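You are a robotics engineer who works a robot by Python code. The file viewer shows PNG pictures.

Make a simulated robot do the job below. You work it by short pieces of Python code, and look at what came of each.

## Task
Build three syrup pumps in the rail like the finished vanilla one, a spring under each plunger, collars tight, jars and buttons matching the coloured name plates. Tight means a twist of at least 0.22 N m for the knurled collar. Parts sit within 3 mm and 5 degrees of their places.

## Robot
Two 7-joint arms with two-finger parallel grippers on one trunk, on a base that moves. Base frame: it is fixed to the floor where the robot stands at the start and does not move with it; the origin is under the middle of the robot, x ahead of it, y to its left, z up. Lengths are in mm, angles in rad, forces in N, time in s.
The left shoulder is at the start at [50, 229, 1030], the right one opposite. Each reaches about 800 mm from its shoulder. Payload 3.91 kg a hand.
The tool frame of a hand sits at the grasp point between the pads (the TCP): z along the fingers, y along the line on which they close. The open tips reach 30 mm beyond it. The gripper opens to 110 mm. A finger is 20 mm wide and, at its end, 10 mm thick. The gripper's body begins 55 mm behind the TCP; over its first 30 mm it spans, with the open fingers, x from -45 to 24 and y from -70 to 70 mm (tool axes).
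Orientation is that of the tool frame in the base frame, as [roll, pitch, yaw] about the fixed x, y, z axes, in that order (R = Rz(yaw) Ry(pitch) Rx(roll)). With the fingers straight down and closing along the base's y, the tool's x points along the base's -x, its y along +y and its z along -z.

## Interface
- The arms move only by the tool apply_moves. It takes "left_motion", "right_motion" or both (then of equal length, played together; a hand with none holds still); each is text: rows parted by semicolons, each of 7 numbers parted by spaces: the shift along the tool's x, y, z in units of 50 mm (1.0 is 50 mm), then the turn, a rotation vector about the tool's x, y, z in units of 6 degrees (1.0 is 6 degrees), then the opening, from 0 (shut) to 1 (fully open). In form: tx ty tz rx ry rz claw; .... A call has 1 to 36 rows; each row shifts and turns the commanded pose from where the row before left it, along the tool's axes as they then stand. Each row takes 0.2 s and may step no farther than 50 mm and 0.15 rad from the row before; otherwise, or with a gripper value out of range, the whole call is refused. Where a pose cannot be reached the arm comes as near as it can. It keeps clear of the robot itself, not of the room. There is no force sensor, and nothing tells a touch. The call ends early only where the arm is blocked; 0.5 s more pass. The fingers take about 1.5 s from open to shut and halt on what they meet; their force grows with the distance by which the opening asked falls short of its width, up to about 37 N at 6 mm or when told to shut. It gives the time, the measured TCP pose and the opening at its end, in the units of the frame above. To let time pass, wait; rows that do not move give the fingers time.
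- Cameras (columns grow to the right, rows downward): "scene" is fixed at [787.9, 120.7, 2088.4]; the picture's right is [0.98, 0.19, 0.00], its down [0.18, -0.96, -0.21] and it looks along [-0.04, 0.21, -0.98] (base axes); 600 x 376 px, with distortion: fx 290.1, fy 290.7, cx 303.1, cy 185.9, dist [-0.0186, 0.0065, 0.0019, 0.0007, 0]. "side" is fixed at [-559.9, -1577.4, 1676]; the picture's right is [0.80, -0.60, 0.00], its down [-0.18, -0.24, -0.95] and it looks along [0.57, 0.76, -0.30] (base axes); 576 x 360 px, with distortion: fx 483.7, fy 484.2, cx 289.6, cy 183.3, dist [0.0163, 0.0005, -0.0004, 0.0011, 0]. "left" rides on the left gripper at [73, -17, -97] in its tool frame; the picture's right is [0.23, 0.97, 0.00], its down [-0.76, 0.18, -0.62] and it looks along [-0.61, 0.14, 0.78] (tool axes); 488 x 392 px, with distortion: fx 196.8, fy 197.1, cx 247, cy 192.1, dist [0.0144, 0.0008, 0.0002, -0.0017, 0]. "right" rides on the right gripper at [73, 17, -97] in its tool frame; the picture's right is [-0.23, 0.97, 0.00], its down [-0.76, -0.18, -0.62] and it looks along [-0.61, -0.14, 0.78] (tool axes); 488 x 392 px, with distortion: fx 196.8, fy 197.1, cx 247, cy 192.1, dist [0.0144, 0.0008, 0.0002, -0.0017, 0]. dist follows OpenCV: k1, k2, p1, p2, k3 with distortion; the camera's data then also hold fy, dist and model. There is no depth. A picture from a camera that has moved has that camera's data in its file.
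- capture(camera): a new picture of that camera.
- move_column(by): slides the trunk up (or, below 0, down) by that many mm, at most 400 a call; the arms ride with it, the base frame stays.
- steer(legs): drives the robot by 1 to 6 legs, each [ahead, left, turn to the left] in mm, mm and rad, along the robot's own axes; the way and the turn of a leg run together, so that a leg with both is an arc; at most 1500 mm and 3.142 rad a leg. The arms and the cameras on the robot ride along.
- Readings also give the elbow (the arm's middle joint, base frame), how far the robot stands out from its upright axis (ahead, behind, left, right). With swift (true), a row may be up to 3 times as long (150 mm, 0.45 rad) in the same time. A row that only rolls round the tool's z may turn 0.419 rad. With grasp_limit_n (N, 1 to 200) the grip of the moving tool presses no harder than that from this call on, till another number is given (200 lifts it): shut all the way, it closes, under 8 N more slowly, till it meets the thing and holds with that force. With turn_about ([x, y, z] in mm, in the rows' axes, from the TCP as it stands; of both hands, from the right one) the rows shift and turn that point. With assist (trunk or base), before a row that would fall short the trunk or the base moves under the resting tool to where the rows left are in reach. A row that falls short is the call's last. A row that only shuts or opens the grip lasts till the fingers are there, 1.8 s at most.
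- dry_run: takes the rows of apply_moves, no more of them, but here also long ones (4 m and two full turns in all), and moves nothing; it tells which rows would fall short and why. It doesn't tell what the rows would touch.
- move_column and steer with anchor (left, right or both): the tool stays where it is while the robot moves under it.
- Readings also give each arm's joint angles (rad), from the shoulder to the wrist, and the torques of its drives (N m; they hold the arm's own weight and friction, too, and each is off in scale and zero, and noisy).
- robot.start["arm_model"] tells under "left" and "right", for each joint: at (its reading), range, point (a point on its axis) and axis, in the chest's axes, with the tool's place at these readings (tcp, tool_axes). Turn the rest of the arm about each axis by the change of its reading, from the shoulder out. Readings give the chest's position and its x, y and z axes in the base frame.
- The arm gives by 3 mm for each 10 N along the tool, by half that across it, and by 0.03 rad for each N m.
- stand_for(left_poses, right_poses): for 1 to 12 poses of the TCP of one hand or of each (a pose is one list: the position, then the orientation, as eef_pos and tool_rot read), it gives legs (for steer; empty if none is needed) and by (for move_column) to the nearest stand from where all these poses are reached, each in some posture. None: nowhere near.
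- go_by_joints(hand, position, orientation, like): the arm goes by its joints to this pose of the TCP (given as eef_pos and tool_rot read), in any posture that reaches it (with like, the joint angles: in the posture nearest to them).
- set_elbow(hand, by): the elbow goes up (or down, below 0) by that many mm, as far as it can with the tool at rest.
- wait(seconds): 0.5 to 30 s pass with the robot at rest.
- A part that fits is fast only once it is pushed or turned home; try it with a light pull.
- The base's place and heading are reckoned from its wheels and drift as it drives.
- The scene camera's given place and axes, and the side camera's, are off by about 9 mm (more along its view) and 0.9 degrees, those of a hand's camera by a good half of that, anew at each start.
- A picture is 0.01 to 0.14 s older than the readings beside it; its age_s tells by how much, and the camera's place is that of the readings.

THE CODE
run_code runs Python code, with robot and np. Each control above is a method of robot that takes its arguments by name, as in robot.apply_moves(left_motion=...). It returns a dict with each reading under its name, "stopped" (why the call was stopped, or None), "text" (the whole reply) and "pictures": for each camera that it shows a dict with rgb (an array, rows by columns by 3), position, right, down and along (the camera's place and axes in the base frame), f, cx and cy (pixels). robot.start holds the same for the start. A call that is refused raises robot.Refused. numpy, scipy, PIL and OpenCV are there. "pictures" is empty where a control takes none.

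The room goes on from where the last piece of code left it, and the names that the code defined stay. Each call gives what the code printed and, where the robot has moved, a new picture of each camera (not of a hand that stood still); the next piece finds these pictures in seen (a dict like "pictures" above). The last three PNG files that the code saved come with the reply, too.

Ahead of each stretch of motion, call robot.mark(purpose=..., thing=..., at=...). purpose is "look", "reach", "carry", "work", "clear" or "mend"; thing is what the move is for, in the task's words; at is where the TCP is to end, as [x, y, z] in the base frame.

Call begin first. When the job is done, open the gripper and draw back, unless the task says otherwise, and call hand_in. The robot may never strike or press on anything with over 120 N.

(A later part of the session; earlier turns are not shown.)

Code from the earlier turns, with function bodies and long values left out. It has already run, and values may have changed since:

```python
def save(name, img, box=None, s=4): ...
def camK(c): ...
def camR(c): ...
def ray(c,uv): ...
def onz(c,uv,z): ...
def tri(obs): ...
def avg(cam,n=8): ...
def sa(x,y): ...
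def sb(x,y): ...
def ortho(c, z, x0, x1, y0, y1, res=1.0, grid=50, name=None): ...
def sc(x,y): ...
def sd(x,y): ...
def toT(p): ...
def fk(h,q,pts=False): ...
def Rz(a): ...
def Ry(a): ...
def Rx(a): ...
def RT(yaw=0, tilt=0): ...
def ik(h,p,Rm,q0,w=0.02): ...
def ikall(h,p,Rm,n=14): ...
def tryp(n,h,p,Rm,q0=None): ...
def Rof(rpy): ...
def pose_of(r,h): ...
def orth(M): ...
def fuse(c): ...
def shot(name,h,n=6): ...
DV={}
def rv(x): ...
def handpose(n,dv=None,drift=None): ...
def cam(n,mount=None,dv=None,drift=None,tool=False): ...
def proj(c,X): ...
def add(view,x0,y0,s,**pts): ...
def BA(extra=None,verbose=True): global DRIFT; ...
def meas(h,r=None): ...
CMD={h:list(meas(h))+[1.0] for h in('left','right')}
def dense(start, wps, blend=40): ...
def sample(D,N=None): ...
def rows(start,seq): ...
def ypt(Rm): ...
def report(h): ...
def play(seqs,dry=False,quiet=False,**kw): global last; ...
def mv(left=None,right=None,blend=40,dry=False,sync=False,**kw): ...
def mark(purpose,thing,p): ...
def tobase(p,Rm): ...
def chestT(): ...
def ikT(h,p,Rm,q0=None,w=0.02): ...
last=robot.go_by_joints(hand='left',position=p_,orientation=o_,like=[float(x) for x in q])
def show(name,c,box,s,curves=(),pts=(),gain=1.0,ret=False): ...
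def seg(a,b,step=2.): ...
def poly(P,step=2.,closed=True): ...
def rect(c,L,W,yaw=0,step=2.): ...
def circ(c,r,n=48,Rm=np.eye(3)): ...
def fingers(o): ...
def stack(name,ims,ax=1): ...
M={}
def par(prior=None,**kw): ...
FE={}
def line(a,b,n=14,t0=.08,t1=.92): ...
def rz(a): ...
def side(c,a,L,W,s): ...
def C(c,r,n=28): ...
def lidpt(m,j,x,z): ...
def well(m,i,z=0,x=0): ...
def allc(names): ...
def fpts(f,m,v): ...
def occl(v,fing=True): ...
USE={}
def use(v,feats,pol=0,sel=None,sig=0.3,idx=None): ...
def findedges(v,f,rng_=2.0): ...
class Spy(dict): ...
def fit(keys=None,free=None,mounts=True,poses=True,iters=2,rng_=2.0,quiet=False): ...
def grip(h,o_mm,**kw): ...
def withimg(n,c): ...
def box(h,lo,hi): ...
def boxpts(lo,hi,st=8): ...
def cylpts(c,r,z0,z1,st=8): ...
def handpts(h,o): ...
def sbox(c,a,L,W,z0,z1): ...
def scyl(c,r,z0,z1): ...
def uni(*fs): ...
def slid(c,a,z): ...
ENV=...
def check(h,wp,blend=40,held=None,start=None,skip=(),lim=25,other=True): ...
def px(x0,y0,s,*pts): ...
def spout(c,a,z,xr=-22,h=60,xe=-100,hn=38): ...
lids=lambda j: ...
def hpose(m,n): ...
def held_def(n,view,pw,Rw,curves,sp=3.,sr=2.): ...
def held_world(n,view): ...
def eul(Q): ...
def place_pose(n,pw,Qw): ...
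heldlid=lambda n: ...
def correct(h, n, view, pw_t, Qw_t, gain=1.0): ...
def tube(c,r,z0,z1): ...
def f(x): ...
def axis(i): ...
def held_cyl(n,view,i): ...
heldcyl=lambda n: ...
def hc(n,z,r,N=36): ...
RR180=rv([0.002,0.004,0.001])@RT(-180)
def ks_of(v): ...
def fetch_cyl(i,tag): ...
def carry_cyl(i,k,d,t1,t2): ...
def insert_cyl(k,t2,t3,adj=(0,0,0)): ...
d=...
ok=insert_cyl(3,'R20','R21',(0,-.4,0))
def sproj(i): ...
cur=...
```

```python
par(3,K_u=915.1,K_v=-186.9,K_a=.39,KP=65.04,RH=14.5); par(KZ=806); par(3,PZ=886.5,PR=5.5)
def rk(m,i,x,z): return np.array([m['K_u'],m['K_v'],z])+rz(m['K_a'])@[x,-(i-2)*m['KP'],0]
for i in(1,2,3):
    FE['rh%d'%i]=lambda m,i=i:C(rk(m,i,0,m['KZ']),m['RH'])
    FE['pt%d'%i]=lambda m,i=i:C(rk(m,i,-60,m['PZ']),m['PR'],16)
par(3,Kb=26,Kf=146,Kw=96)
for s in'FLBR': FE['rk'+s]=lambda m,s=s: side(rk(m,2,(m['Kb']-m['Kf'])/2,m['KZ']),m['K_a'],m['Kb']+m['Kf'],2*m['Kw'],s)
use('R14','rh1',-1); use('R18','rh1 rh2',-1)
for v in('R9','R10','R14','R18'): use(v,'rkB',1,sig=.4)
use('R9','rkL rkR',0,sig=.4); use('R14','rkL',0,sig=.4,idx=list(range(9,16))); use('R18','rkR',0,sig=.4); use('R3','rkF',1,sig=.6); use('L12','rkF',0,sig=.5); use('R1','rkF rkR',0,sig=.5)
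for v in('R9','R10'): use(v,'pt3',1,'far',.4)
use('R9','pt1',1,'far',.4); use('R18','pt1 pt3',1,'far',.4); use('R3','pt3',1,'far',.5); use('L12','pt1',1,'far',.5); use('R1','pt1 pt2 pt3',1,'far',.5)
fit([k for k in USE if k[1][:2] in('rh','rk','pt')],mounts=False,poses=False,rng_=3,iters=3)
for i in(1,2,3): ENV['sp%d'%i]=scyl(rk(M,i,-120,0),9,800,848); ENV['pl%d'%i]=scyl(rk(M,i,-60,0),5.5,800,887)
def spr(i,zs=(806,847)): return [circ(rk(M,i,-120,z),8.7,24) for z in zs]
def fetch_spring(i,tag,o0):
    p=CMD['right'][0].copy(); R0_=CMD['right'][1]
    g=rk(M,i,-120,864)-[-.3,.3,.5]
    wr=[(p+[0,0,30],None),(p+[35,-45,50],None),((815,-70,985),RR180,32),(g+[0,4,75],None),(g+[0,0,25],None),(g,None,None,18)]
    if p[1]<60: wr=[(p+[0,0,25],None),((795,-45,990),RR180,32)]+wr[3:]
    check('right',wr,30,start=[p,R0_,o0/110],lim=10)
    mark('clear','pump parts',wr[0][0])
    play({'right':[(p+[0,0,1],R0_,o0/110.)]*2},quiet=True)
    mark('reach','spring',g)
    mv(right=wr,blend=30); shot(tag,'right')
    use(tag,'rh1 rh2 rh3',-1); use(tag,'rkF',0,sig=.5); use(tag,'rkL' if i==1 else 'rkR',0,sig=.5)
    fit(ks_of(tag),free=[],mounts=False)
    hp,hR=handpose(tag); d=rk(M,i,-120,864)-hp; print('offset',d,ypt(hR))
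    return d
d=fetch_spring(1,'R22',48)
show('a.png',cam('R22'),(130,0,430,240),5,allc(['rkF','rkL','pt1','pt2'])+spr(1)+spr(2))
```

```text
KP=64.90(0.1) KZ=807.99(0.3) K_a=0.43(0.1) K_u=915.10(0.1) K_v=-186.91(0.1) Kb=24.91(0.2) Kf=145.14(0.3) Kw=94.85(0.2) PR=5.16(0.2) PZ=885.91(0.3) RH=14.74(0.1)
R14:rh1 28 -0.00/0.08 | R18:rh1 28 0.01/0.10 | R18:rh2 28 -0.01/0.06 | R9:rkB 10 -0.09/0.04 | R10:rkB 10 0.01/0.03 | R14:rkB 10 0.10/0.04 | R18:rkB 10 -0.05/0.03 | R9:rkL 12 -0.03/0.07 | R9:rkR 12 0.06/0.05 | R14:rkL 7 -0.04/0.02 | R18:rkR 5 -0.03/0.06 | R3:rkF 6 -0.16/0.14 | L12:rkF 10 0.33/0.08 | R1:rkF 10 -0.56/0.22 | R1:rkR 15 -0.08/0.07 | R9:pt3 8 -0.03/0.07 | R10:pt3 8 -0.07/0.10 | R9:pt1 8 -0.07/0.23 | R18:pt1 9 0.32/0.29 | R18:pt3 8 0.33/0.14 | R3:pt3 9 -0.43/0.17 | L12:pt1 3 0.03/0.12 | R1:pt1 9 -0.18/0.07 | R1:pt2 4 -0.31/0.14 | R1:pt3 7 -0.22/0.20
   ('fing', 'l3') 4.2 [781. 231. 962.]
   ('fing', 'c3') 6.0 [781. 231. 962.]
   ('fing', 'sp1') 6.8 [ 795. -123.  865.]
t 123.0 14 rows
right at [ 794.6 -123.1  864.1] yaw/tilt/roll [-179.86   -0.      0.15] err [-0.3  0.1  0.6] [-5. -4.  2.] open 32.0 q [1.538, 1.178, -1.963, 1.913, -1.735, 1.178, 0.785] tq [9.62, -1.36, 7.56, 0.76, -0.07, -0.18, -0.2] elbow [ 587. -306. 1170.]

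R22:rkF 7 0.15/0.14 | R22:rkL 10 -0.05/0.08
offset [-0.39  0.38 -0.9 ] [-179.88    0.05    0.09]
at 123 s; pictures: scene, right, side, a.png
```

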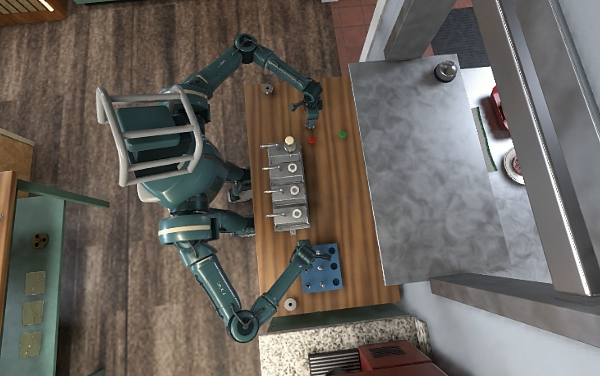

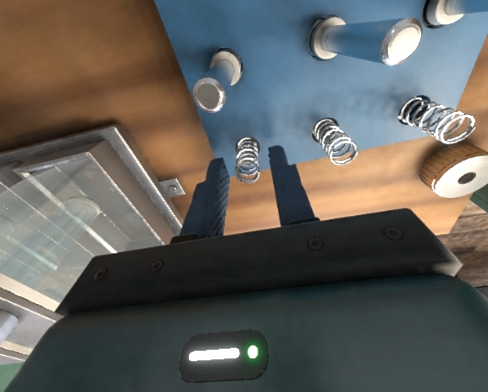

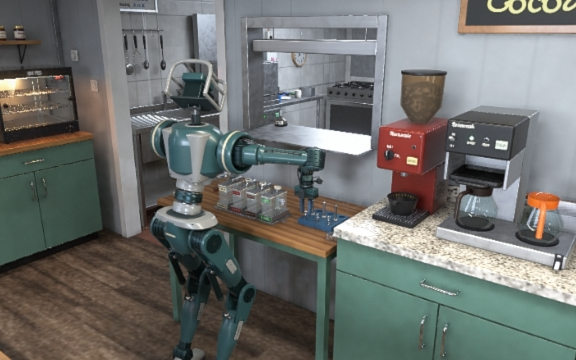

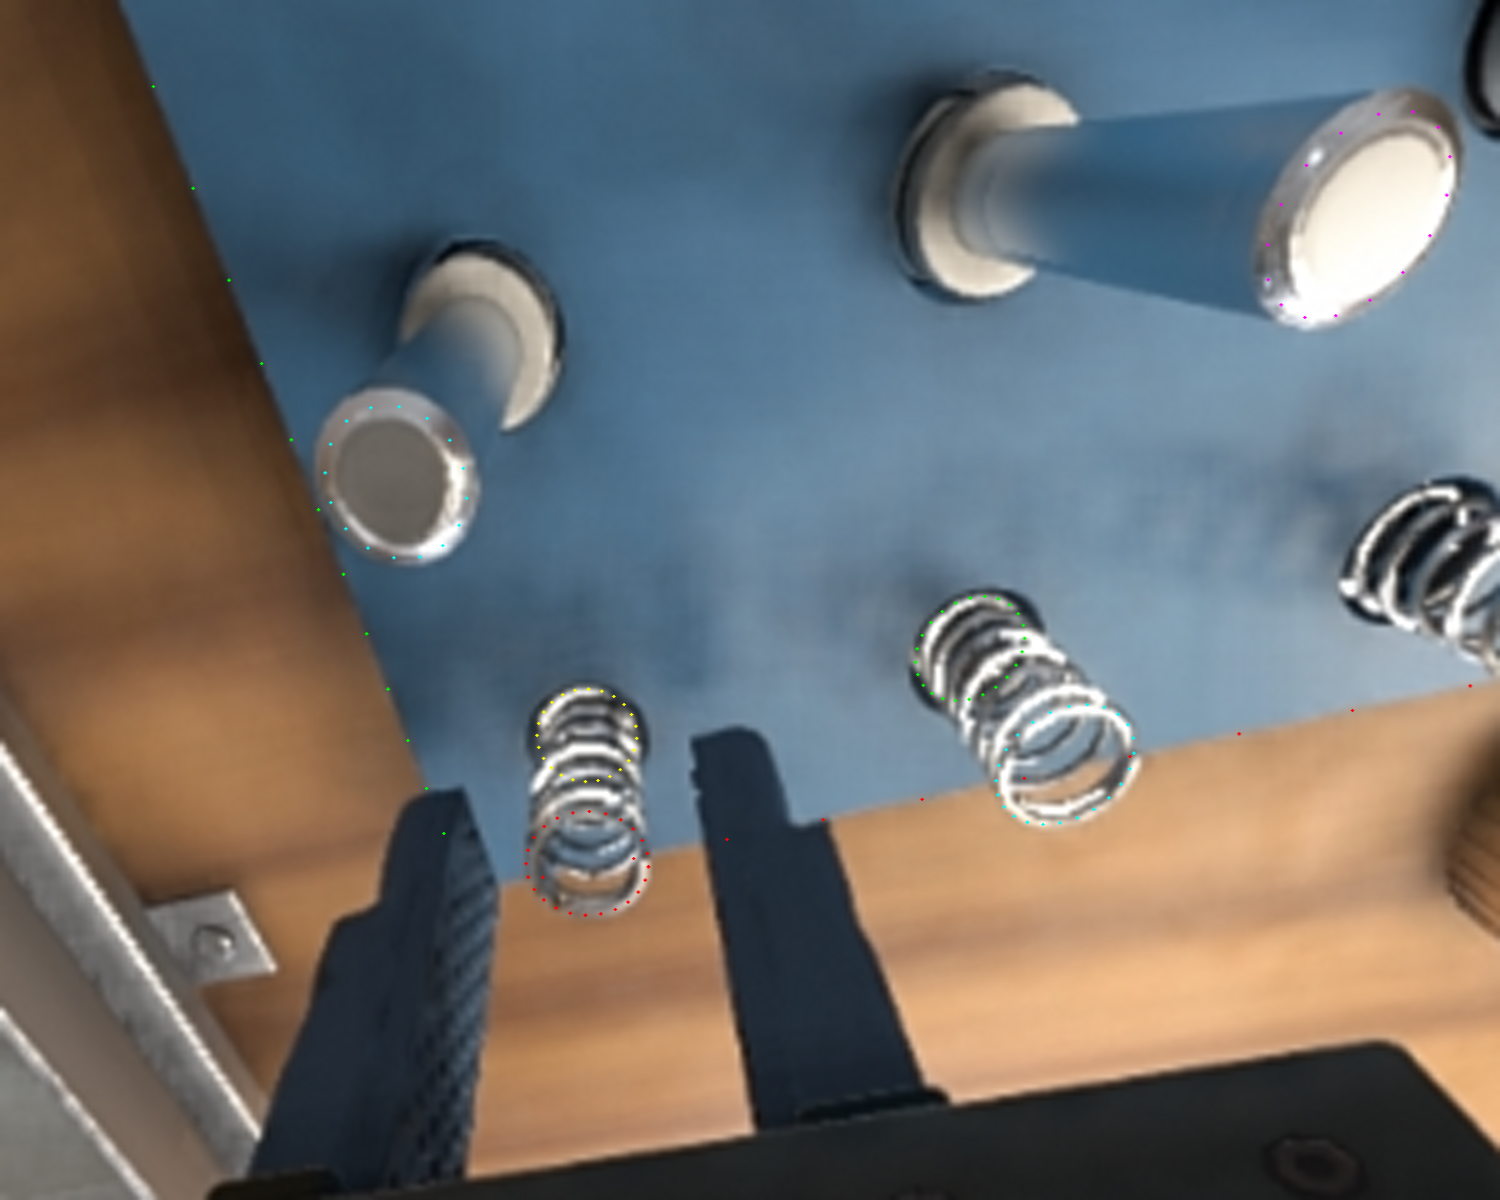

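```python
par(2,CTZ=939.5)
for i in(1,2,3):
    a_=axis(i); par(1.,**{'c%d_u'%i:a_[0],'c%d_v'%i:a_[1]})
    FE['c%dtop'%i]=lambda m,i=i:C((m['c%d_u'%i],m['c%d_v'%i],m['CTZ']),m['YR'])
    FE['c%dhole'%i]=lambda m,i=i:C((m['c%d_u'%i],m['c%d_v'%i],m['CTZ']),m['Yi'],20)
use('R16','c1hole',-1); use('R20','c1hole c2hole',-1); use('R21','c2hole',-1); use('R21','k2B k2F',0,sig=.4); use('R21','vcol vbtn red',0,'far',.5)
fit([k for k in USE if k[0] in('R16','R20','R21')],free=['CTZ','c1_u','c1_v','c2_u','c2_v'],mounts=False)
def bore(i): return np.array([M['c%d_u'%i],M['c%d_v'%i],M['CTZ']])
def carry_spring(i,k,d,t1,t2,vprev):
    pr=CMD['right'][0]+d*.9; R_=CMD['right'][1]
    play({'right':[(pr,R_,28/110),(pr,R_,0)]},grasp_limit_n=15); shot(t1,'right')
    use(t1,'rkF',0,sig=.5); use(t1,'rkL' if i==1 else 'rkR',0,sig=.5); fit(ks_of(t1),free=[],mounts=False,quiet=True)
    hp,hR=handpose(t1); top=rk(M,i,-120,847); tl=hR.T@(top-hp); print('in hand',tl); tl[1]=.25
    held_def('hS',t1,hp+hR@tl,np.eye(3),{})
    if not 13<last['right_opening']<20: print('grip?'); return
    pt,Rt=place_pose('hS',bore(k)+[0,0,66+9],np.eye(3)); pt-=[-.3,.3,0]; g=CMD['right'][0]
    wr=[(g+[0,0,45],None,None,28),(np.array([g[0],g[1]+20,1010]),None),(pt+[6,-45,24],None),(pt+[0,0,12],Rt),(pt,None,None,20)]
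    t_,Q=hpose(M,'hS'); ENV.pop('sp%d'%i); check('right',wr,35,t_+cylpts((0,0),9,-66,0)@Q.T,lim=8.5,skip=('rack','table'))
    mark('carry','spring',pt); mv(right=wr,blend=35); shot(t2,'right')
    for j in(1,2,3):
        use(t2,'k%dB'%j,0,sig=.4)
        if j!=k: use(t2,'c%dhole'%j,-1)
    use(t2,'c%dtop'%k,0,'far',.5,idx=[3,4,5,6,7,8,9,10,16,17,18,19,20,21,22,23]); use(t2,'k%dL'%k,0,sig=.4,idx=list(range(7,16))); use(t2,'red',0,'far',.5)
    fit(ks_of(t2),free=['c3_u','c3_v'] if k==2 else [],mounts=False); print(DV[t2])
    pw,Qw=held_world('hS',t2); print('bottom',pw+Qw@[0,0,-60],'bore',bore(k))
    box_=(215,105,280,195); cs=[hc('hS',0,8.7),hc('hS',-60,8.7)]
    stack('a.png',[show(0,cam(t1,tool=True),box_,9,cs,ret=1),show(0,cam(t2,tool=True),box_,9,cs,ret=1),show(0,cam(t2),box_,9,allc(['c%dhole'%k,'c%dtop'%k]),ret=1)])
    show('b.png',cam(t2),(60,0,460,220),4,allc(['k1B','k2B','k3B','c1hole','c2hole','c3hole']))
carry_spring(1,1,d,'R23','R24','R22')
```

```text
CTZ=940.57(0.5) c1_u=781.01(0.2) c1_v=38.52(0.4) c2_u=781.34(0.3) c2_v=134.44(0.3)
R16:k1B 10 0.05/0.07 | R16:k3B 10 -0.16/0.22 | R16:k3hole 24 0.04/0.09 | R16:k2B 10 0.32/0.18 | R16:k2L 9 0.03/0.05 | R16:red 15 -0.21/0.18 | R16:vbtn 15 0.29/0.08 | R20:k1B 10 -0.14/0.05 | R20:k2B 10 -0.11/0.04 | R20:k3B 10 0.42/0.09 | R20:k3L 9 0.27/0.15 | R20:red 15 -0.03/0.11 | R20:vbtn 16 0.24/0.18 | R16:c1hole 20 0.02/0.08 | R20:c1hole 20 0.08/0.07 | R20:c2hole 20 0.07/0.08 | R21:c2hole 20 -0.10/0.13 | R21:k2B 10 -0.05/0.04 | R21:vcol 14 0.19/0.15 | R21:vbtn 6 -0.34/0.47 | R21:red 15 -0.06/0.28
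t 124.1 2 rows
right at [ 794.6 -123.1  864. ] yaw/tilt/roll [-179.86   -0.      0.15] err [ 0.1 -0.3  1.3] [-5. -4.  2.] open 17.0 q [1.536, 1.178, -1.963, 1.913, -1.735, 1.178, 0.785] tq [10.08, -1.25, 7.16, 0.89, 0.02, -0.11, -0.19] elbow [ 585. -304. 1171.]


in hand [-0.38 -0.41 17.76]
t 126.5 10 rows
right at [ 780.6   39.8 1033.2] yaw/tilt/roll [-179.97   -0.06    0.09] err [-1.1  1.3 -0.1] [ 0. -2. -2.] open 17.0 q [1.868, 0.826, -1.766, 2.079, -1.384, 1.497, 1.241] tq [10.92, -1.44, 6.92, -0.97, -0.2, -0.11, -0.17] elbow [ 663. -236. 1240.]

R24:k1B 9 0.33/0.05 | R24:k2B 10 0.05/0.10 | R24:c2hole 20 -0.01/0.19 | R24:k3B 8 -0.68/0.70 | R24:c3hole 20 0.26/0.91 | R24:c1top 12 0.66/0.36 | R24:k1L 8 -0.97/0.07
[ 0.43  0.11  0.55  0.75 -0.32  0.69]
bottom [780.65  38.82 955.43] bore [781.01  38.52 940.57]
at 127 s; pictures: scene, right, side, a.png, b.png
```

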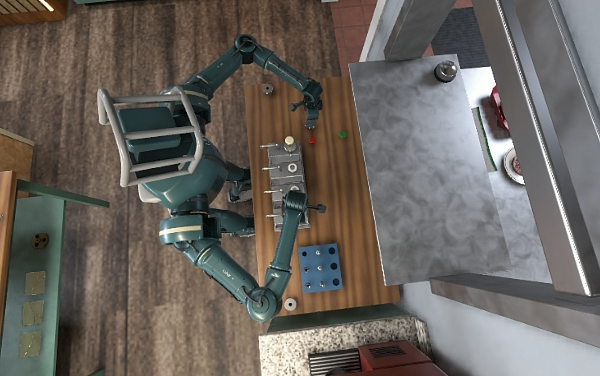

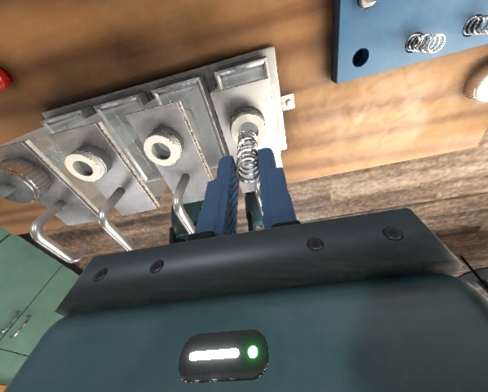

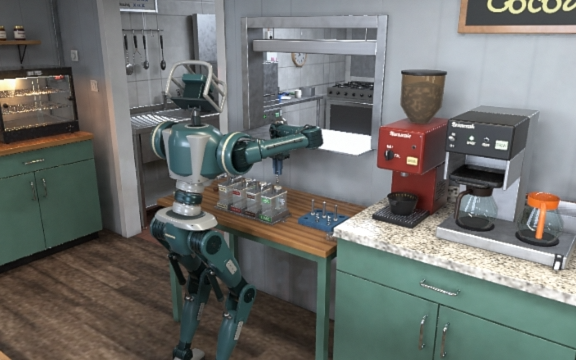

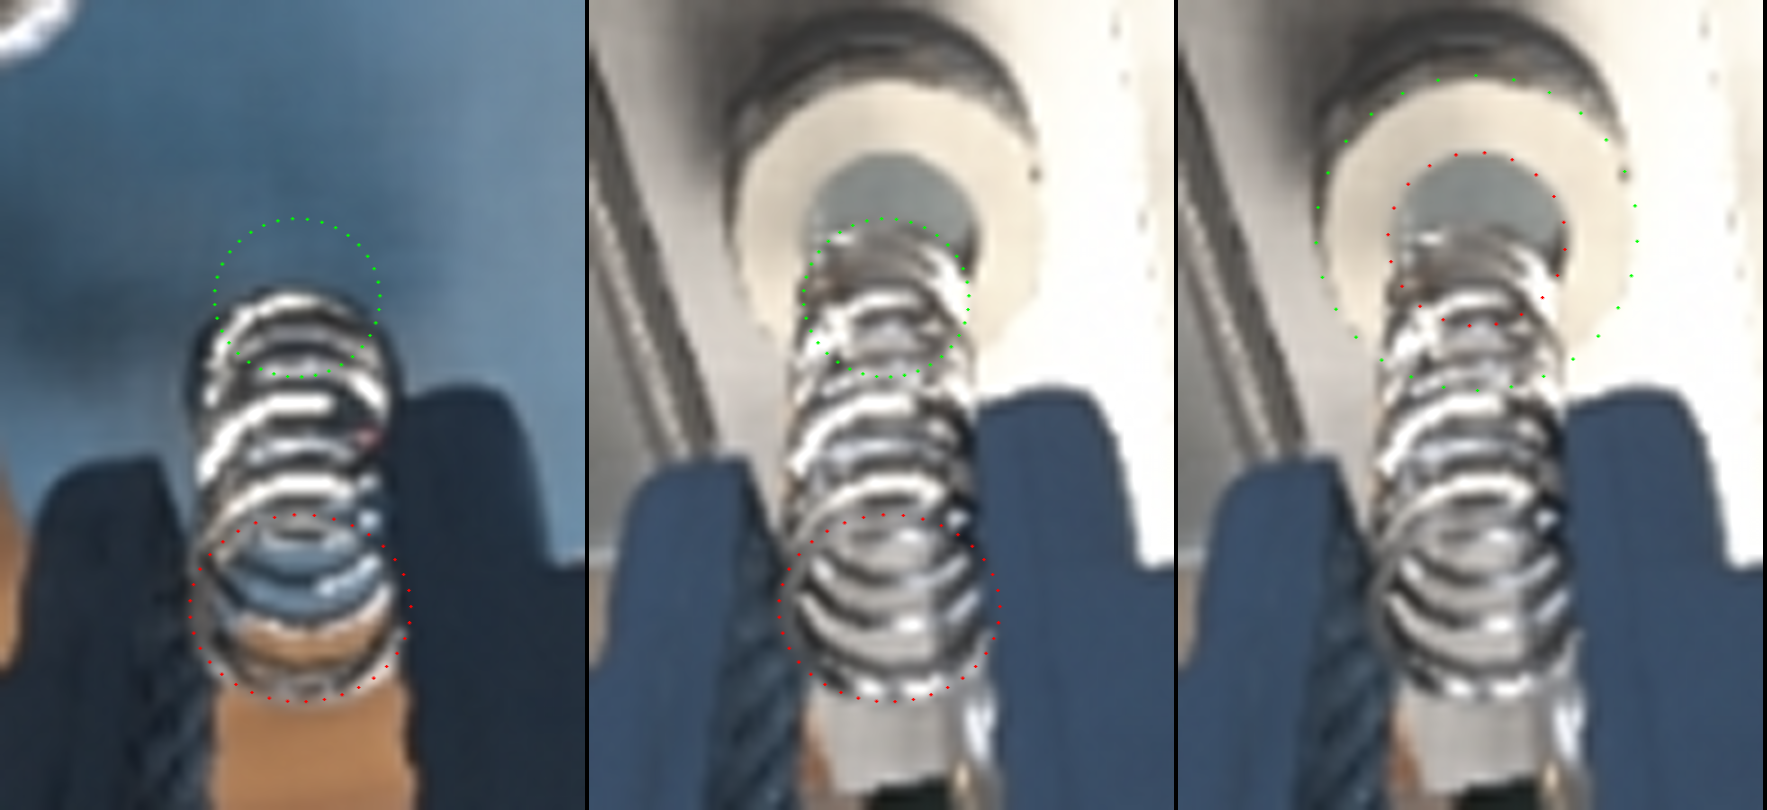

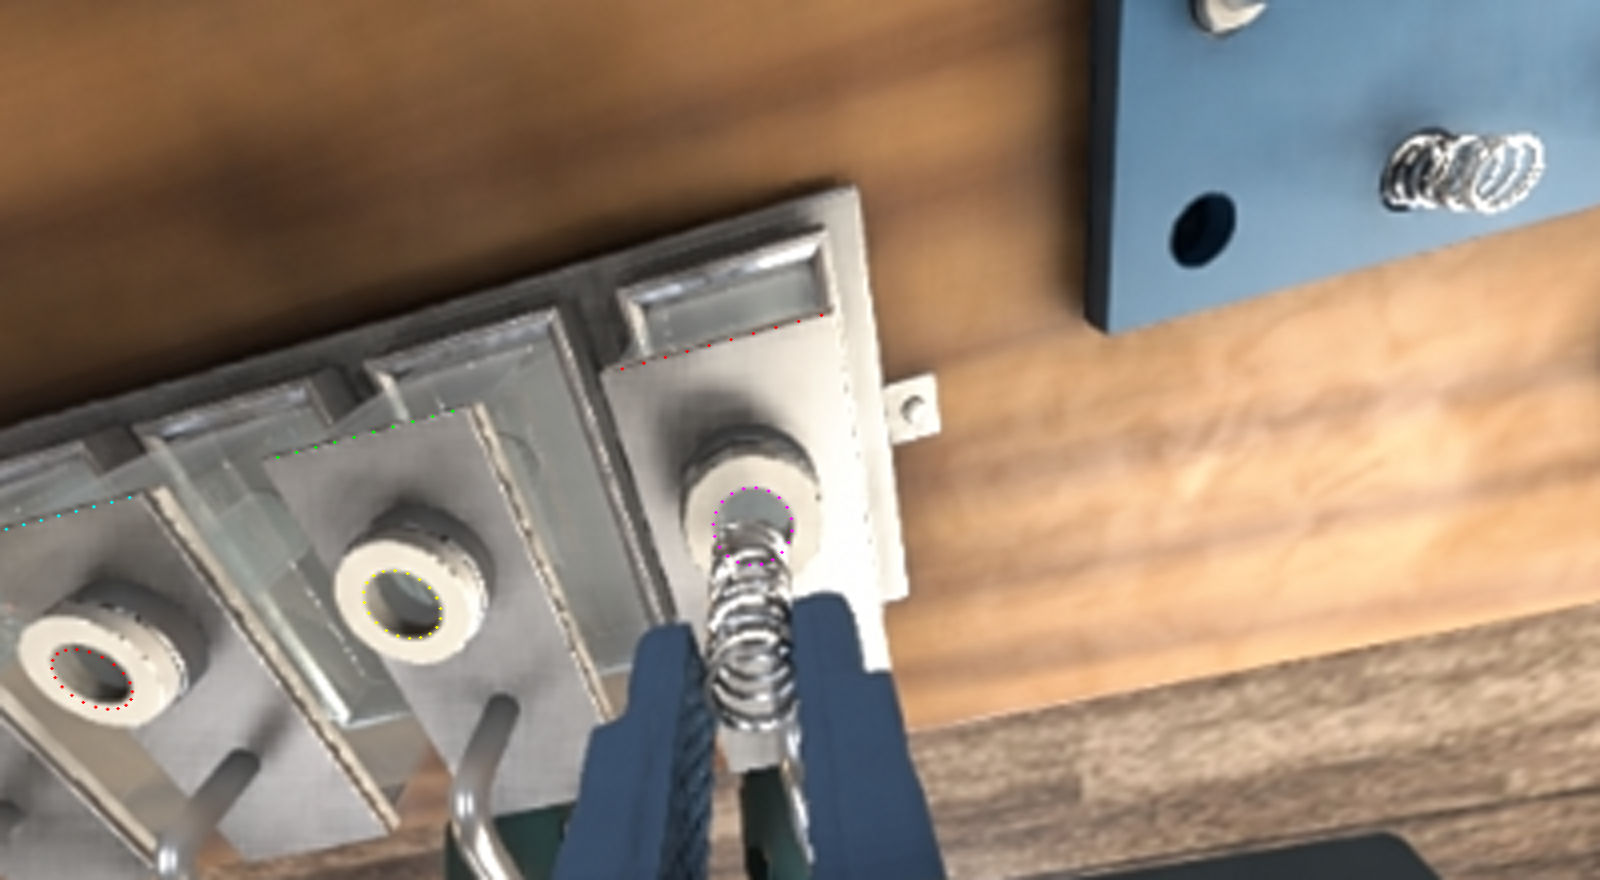

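```python
def insert_spring(k,t2,t3,adj=(0,0,0)):
    pt,Rt=correct('right','hS',t2,bore(k)+[0,0,14.5]+adj,np.eye(3),1.)
    mark('carry','spring',pt)
    mv(right=[(pt+[0,0,52],Rt,None,8),(pt+[0,0,34],None,None,10),(pt,None,None,18)],blend=3); shot(t3,'right')
    box_=(205,105,290,205); cs=[hc('hS',0,8.7)]
    return show(0,cam(t3,tool=True),box_,8,cs,ret=1)
im=insert_spring(1,'R24','R25',(0.1,-.35,0)); stack('a.png',[im])
```

```text
t 128.2 7 rows
right at [783.2  37.5 972.6] yaw/tilt/roll [-179.97   -0.06    0.09] err [ 1.  -0.5 -0.4] [ 2. -3. -2.] open 17.0 q [1.763, 0.819, -1.855, 2.082, -1.525, 1.384, 1.258] tq [11.53, -2.35, 7.47, 0.34, -0.15, -0.14, -0.18] elbow [ 672. -235. 1218.]
at 128 s; pictures: scene, right, side, a.png
```

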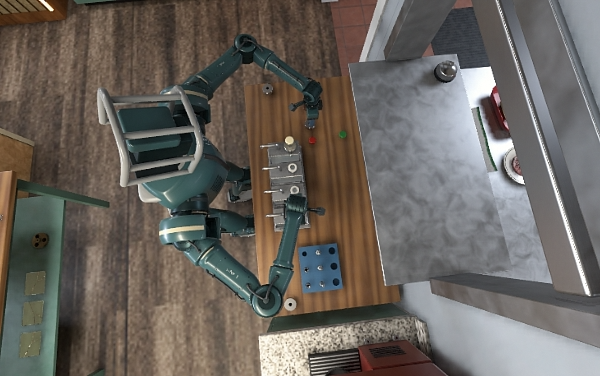

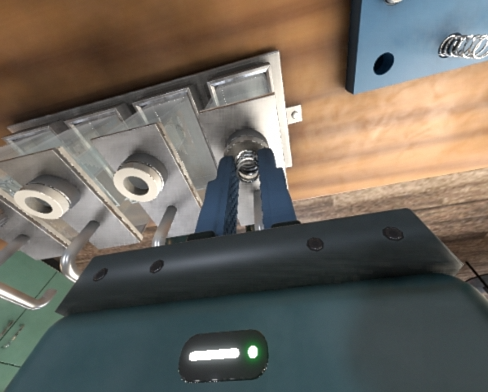

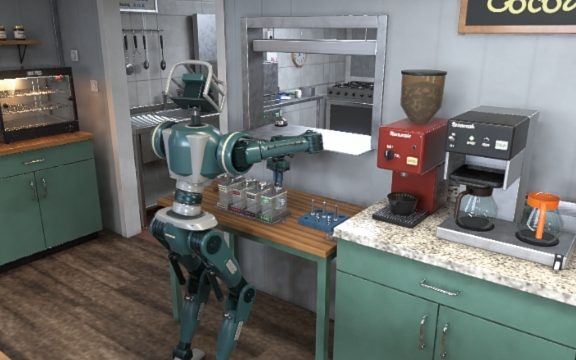

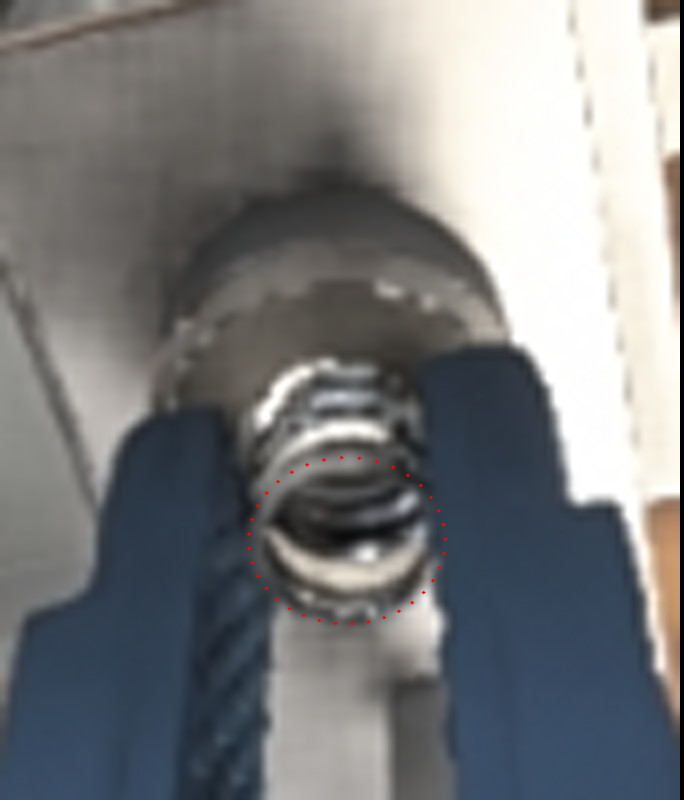

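```python
def release(h,o,thing,dz=0,n=2):
    p=CMD[h][0]; mark('clear',thing,p+[0,0,30]); play({h:[(p+[0,0,dz],CMD[h][1],o/110.)]*n},quiet=True)
def goto_rack(i,x,z,tag,thing,o=32,up=25):
    p=CMD['right'][0].copy()
    g=rk(M,i,x,z)-[-.1,.1,.9]; zt=max(p[2]+up+12,g[2]+70)
    wr=[(p+[0,0,up],None),(np.array([p[0]+10,min(p[1]-45,p[1]),zt+8]),None),(np.array([g[0],min(-40,g[1]+70),max(zt-15,g[2]+90)]),RR180,o),(g+[0,4,62],None),(g+[0,0,25],None),(g,None,None,18)]
    if p[1]<60: wr.pop(1)
    check('right',wr,30,lim=10)
    mark('reach',thing,g)
    mv(right=wr,blend=30); shot(tag,'right')
    use(tag,'rh1 rh2 rh3',-1); use(tag,'rkF',0,sig=.5); use(tag,'rkL' if i==1 else 'rkR',0,sig=.5)
    fit(ks_of(tag),free=[],mounts=False)
    hp,hR=handpose(tag); d=rk(M,i,x,z)-hp; print('offset',d,ypt(hR))
    return d
release('right',32,'spring'); shot('R26','right')
show('b.png',cam('R26'),(195,95,305,215),7)
d=goto_rack(2,-120,864,'R27','spring')
show('a.png',cam('R27'),(60,0,430,240),4,allc(['rkF','rkR'])+spr(2)+spr(3))
```

```text
('fing', 'c1') 4.3 [782.  38. 973.]
   ('fing', 'sp2') 7.1 [ 795. -188.  865.]
t 131.5 11 rows
right at [ 795.7 -188.5  862.9] yaw/tilt/roll [-179.97   -0.06    0.09] err [ 0.5 -0.5 -0.2] [-4. -5. -0.] open 31.8 q [1.573, 1.295, -1.993, 1.822, -1.682, 1.164, 0.565] tq [8.99, -1.39, 7.19, 0.53, -0.13, -0.08, -0.09] elbow [ 553. -318. 1175.]

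R27:rh1 2 -0.01/0.06 | R27:rkF 5 0.66/0.13 | R27:rkR 7 -0.07/0.07
offset [0.17 0.57 0.51] [-179.94   -0.04    0.05]
at 132 s; pictures: scene, right, side, b.png, a.png
```

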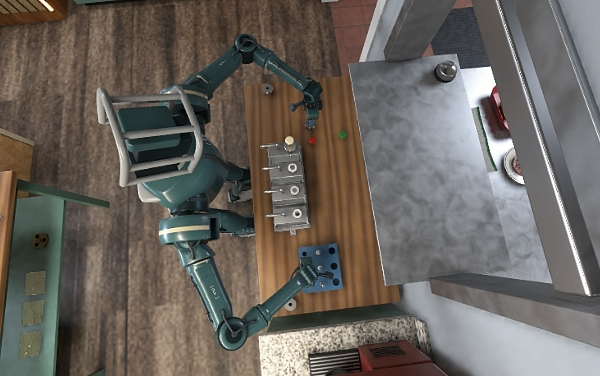

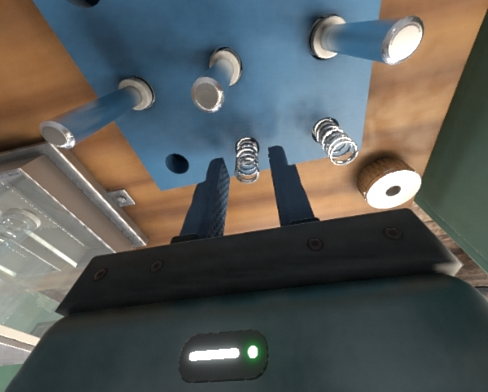

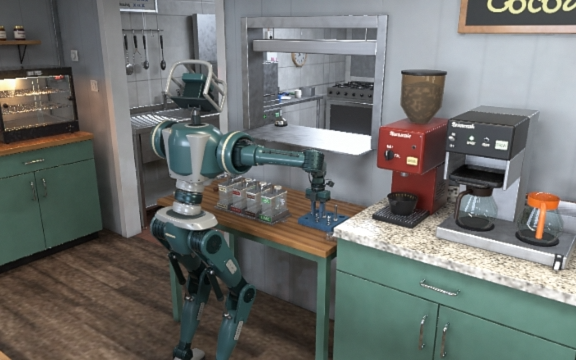

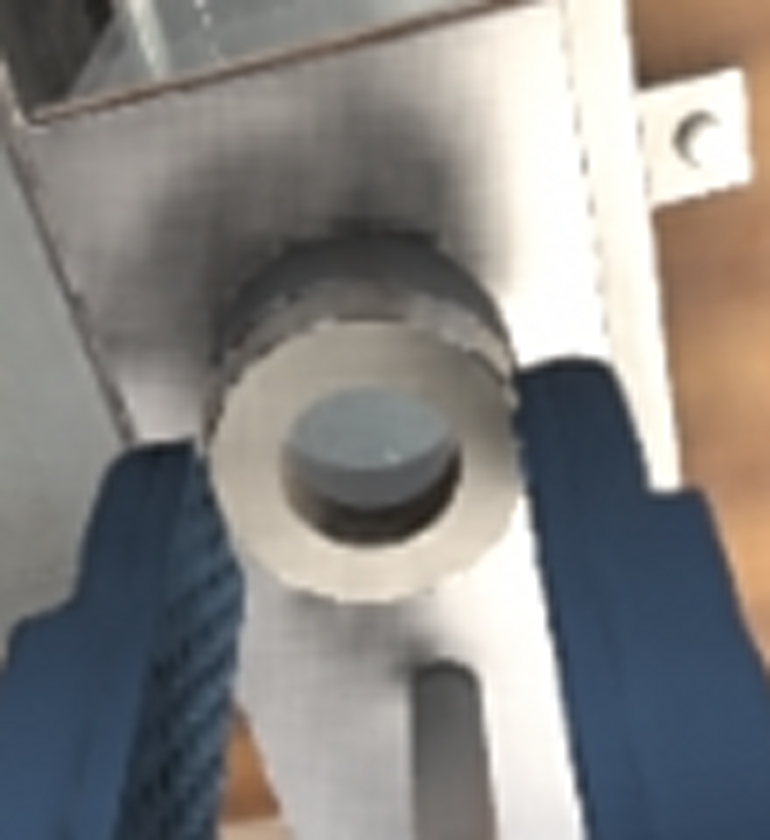

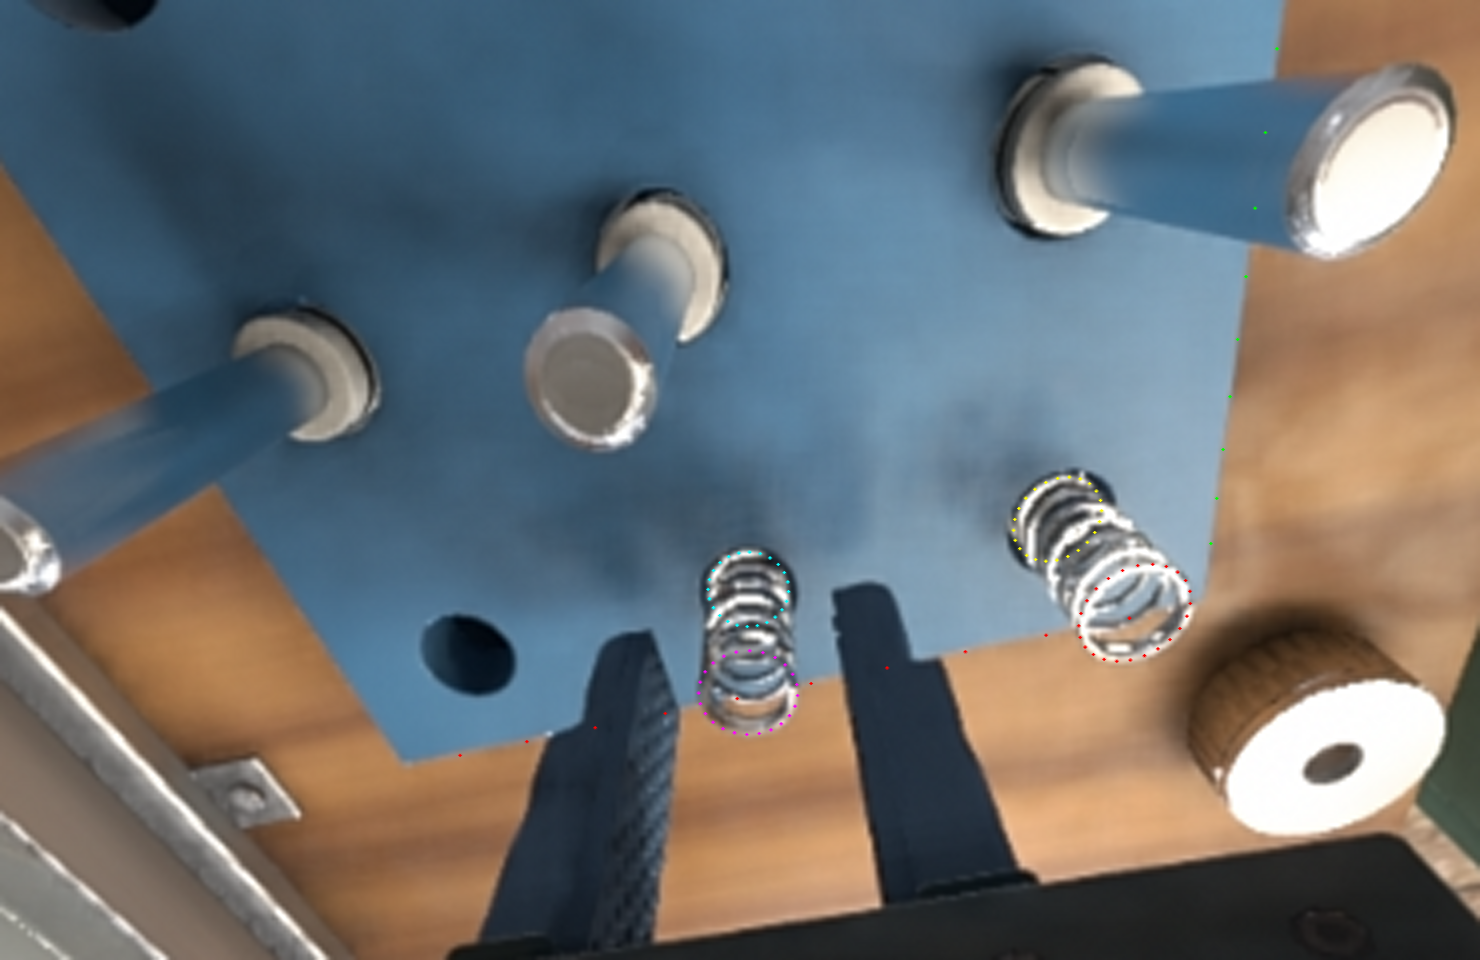

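```python
def carry_spring(i,k,d,t1,t2):
    pr=CMD['right'][0]+d*.9; R_=CMD['right'][1]
    play({'right':[(pr,R_,28/110),(pr,R_,0)]},grasp_limit_n=15); shot(t1,'right')
    use(t1,'rkF',0,sig=.5); use(t1,'rkL' if i==1 else 'rkR',0,sig=.5); fit(ks_of(t1),free=[],mounts=False,quiet=True)
    hp,hR=handpose(t1); top=rk(M,i,-120,847); tl=hR.T@(top-hp); print('in hand',tl); tl[1]=.25
    held_def('hS',t1,hp+hR@tl,np.eye(3),{})
    if not 13<last['right_opening']<20: print('grip?'); return
    pt,Rt=place_pose('hS',bore(k)+[0,0,57+12],np.eye(3)); pt-=[-.3,.3,0]; g=CMD['right'][0]
    wr=[(g+[0,0,45],None,None,28),(np.array([g[0],g[1]+70,1010]),None),(np.array([792,-10,1050]),None),(pt+[3,-45,24],None),(pt+[0,0,14],Rt),(pt,None,None,20)]
    t_,Q=hpose(M,'hS'); ENV.pop('sp%d'%i); check('right',wr,35,t_+cylpts((0,0),9,-57,0)@Q.T,lim=12,skip=('rack','table'))
    mark('carry','spring',pt); mv(right=wr,blend=35); shot(t2,'right')
    for j in(1,2,3):
        use(t2,'k%dB'%j,0,sig=.5)
        if j!=k: use(t2,'c%dhole'%j,-1)
    use(t2,'c%dhole'%k,-1,sig=.25,idx=[17,18,19,0,1,2,3,15,16,4]); use(t2,'red',0,'far',.5)
    fit(ks_of(t2),free=['c3_u','c3_v'] ,mounts=False); print(DV[t2])
    pw,Qw=held_world('hS',t2); print('bottom',pw+Qw@[0,0,-57],'bore',bore(k))
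    box_=(215,105,280,195); cs=[hc('hS',0,8.7),hc('hS',-57,8.7)]
    stack('a.png',[show(0,cam(t1,tool=True),box_,9,cs,ret=1),show(0,cam(t2,tool=True),box_,9,cs,ret=1),show(0,cam(t2),box_,9,allc(['c%dhole'%k,'c%dtop'%k]),ret=1)])
def insert_spring(k,t2,t3,adj=(0,0,0)):
    pt,Rt=correct('right','hS',t2,bore(k)+[0,0,14.5]+adj,np.eye(3),1.)
    mark('carry','spring',pt)
    mv(right=[(pt+[0,0,47],Rt,None,8),(pt+[0,0,33],None,None,10),(pt,None,None,18)],blend=3); shot(t3,'right')
    return show(0,cam(t3,tool=True),(205,105,290,205),8,[hc('hS',0,8.7)],ret=1)
carry_spring(2,2,d,'R28','R29')
```

```text
t 132.8 2 rows
right at [ 795.9 -186.1  863.9] yaw/tilt/roll [-179.97   -0.06    0.09] err [0.6 1.3 0.3] [-4. -5. -0.] open 16.8 q [1.573, 1.295, -1.991, 1.826, -1.682, 1.168, 0.571] tq [8.63, -1.52, 7.16, 0.75, -0.03, -0.03, -0.21] elbow [ 553. -318. 1175.]

R28:rkF 6 0.56/0.13
in hand [-0.2   0.66 17.09]
t 135.8 13 rows
right at [ 780.4  133.9 1026.6] yaw/tilt/roll [-179.97   -0.06    0.09] err [-1.4 -0.5 -0.1] [ 0. -1.  0.] open 16.8 q [1.843, 0.511, -1.752, 1.958, -1.367, 1.44, 1.428] tq [12.84, -0.71, 7.77, -1.89, -0.05, -0.02, -0.14] elbow [ 716. -158. 1251.]
c3_u=781.26(0.3) c3_v=229.92(0.3)
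R29:k1B 10 0.28/0.05 | R29:c1hole 17 0.25/0.76 | R29:k2B 10 0.16/0.21 | R29:k3B 10 -0.32/0.39 | R29:c3hole 20 -0.01/0.10 | R29:c2hole 10 0.14/0.09 | R29:red 14 -0.29/0.22
[ 0.16  0.51 -0.08 -0.06 -0.01 -0.06]
bottom [780.52 134.57 953.05] bore [781.34 134.44 940.57]
at 136 s; pictures: scene, right, side, a.png
```

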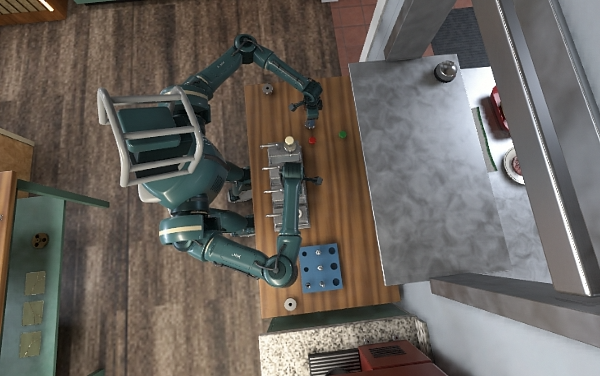

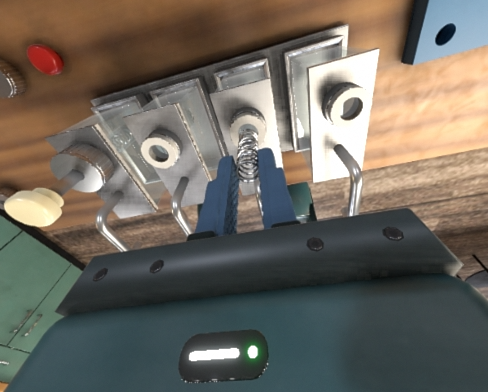

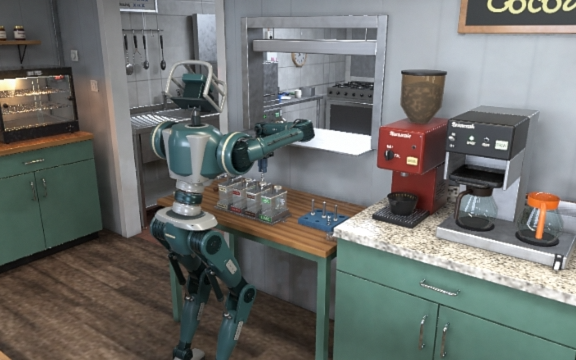

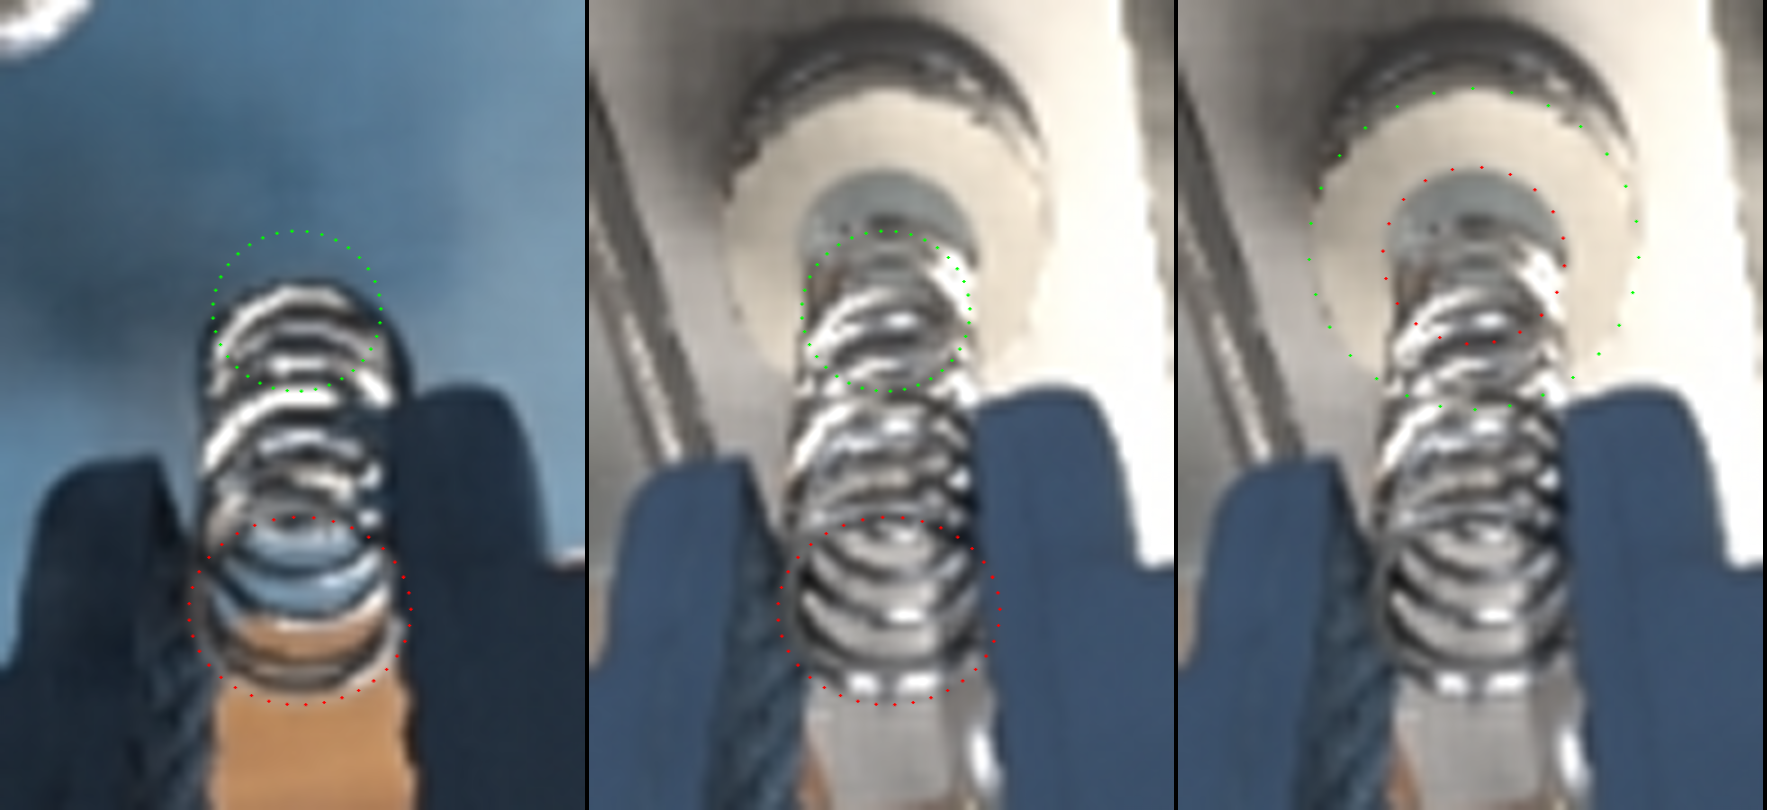

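```python
im=insert_spring(2,'R29','R30',(-.8,-.35,0))
release('right',32,'spring'); shot('R31','right')
stack('b.png',[im,show(0,cam('R31'),(205,105,290,205),8,ret=1)])
```

```text
t 137.3 6 rows
right at [780.9 134.4 971.4] yaw/tilt/roll [-179.97   -0.29    0.03] err [-0.9  0.3 -0.3] [ 3. -4.  0.] open 16.8 q [1.756, 0.496, -1.845, 1.967, -1.496, 1.34, 1.457] tq [12.69, -1.26, 7.77, -0.44, -0.1, -0.08, -0.19] elbow [ 725. -154. 1230.]
at 138 s; pictures: scene, right, side, b.png
```

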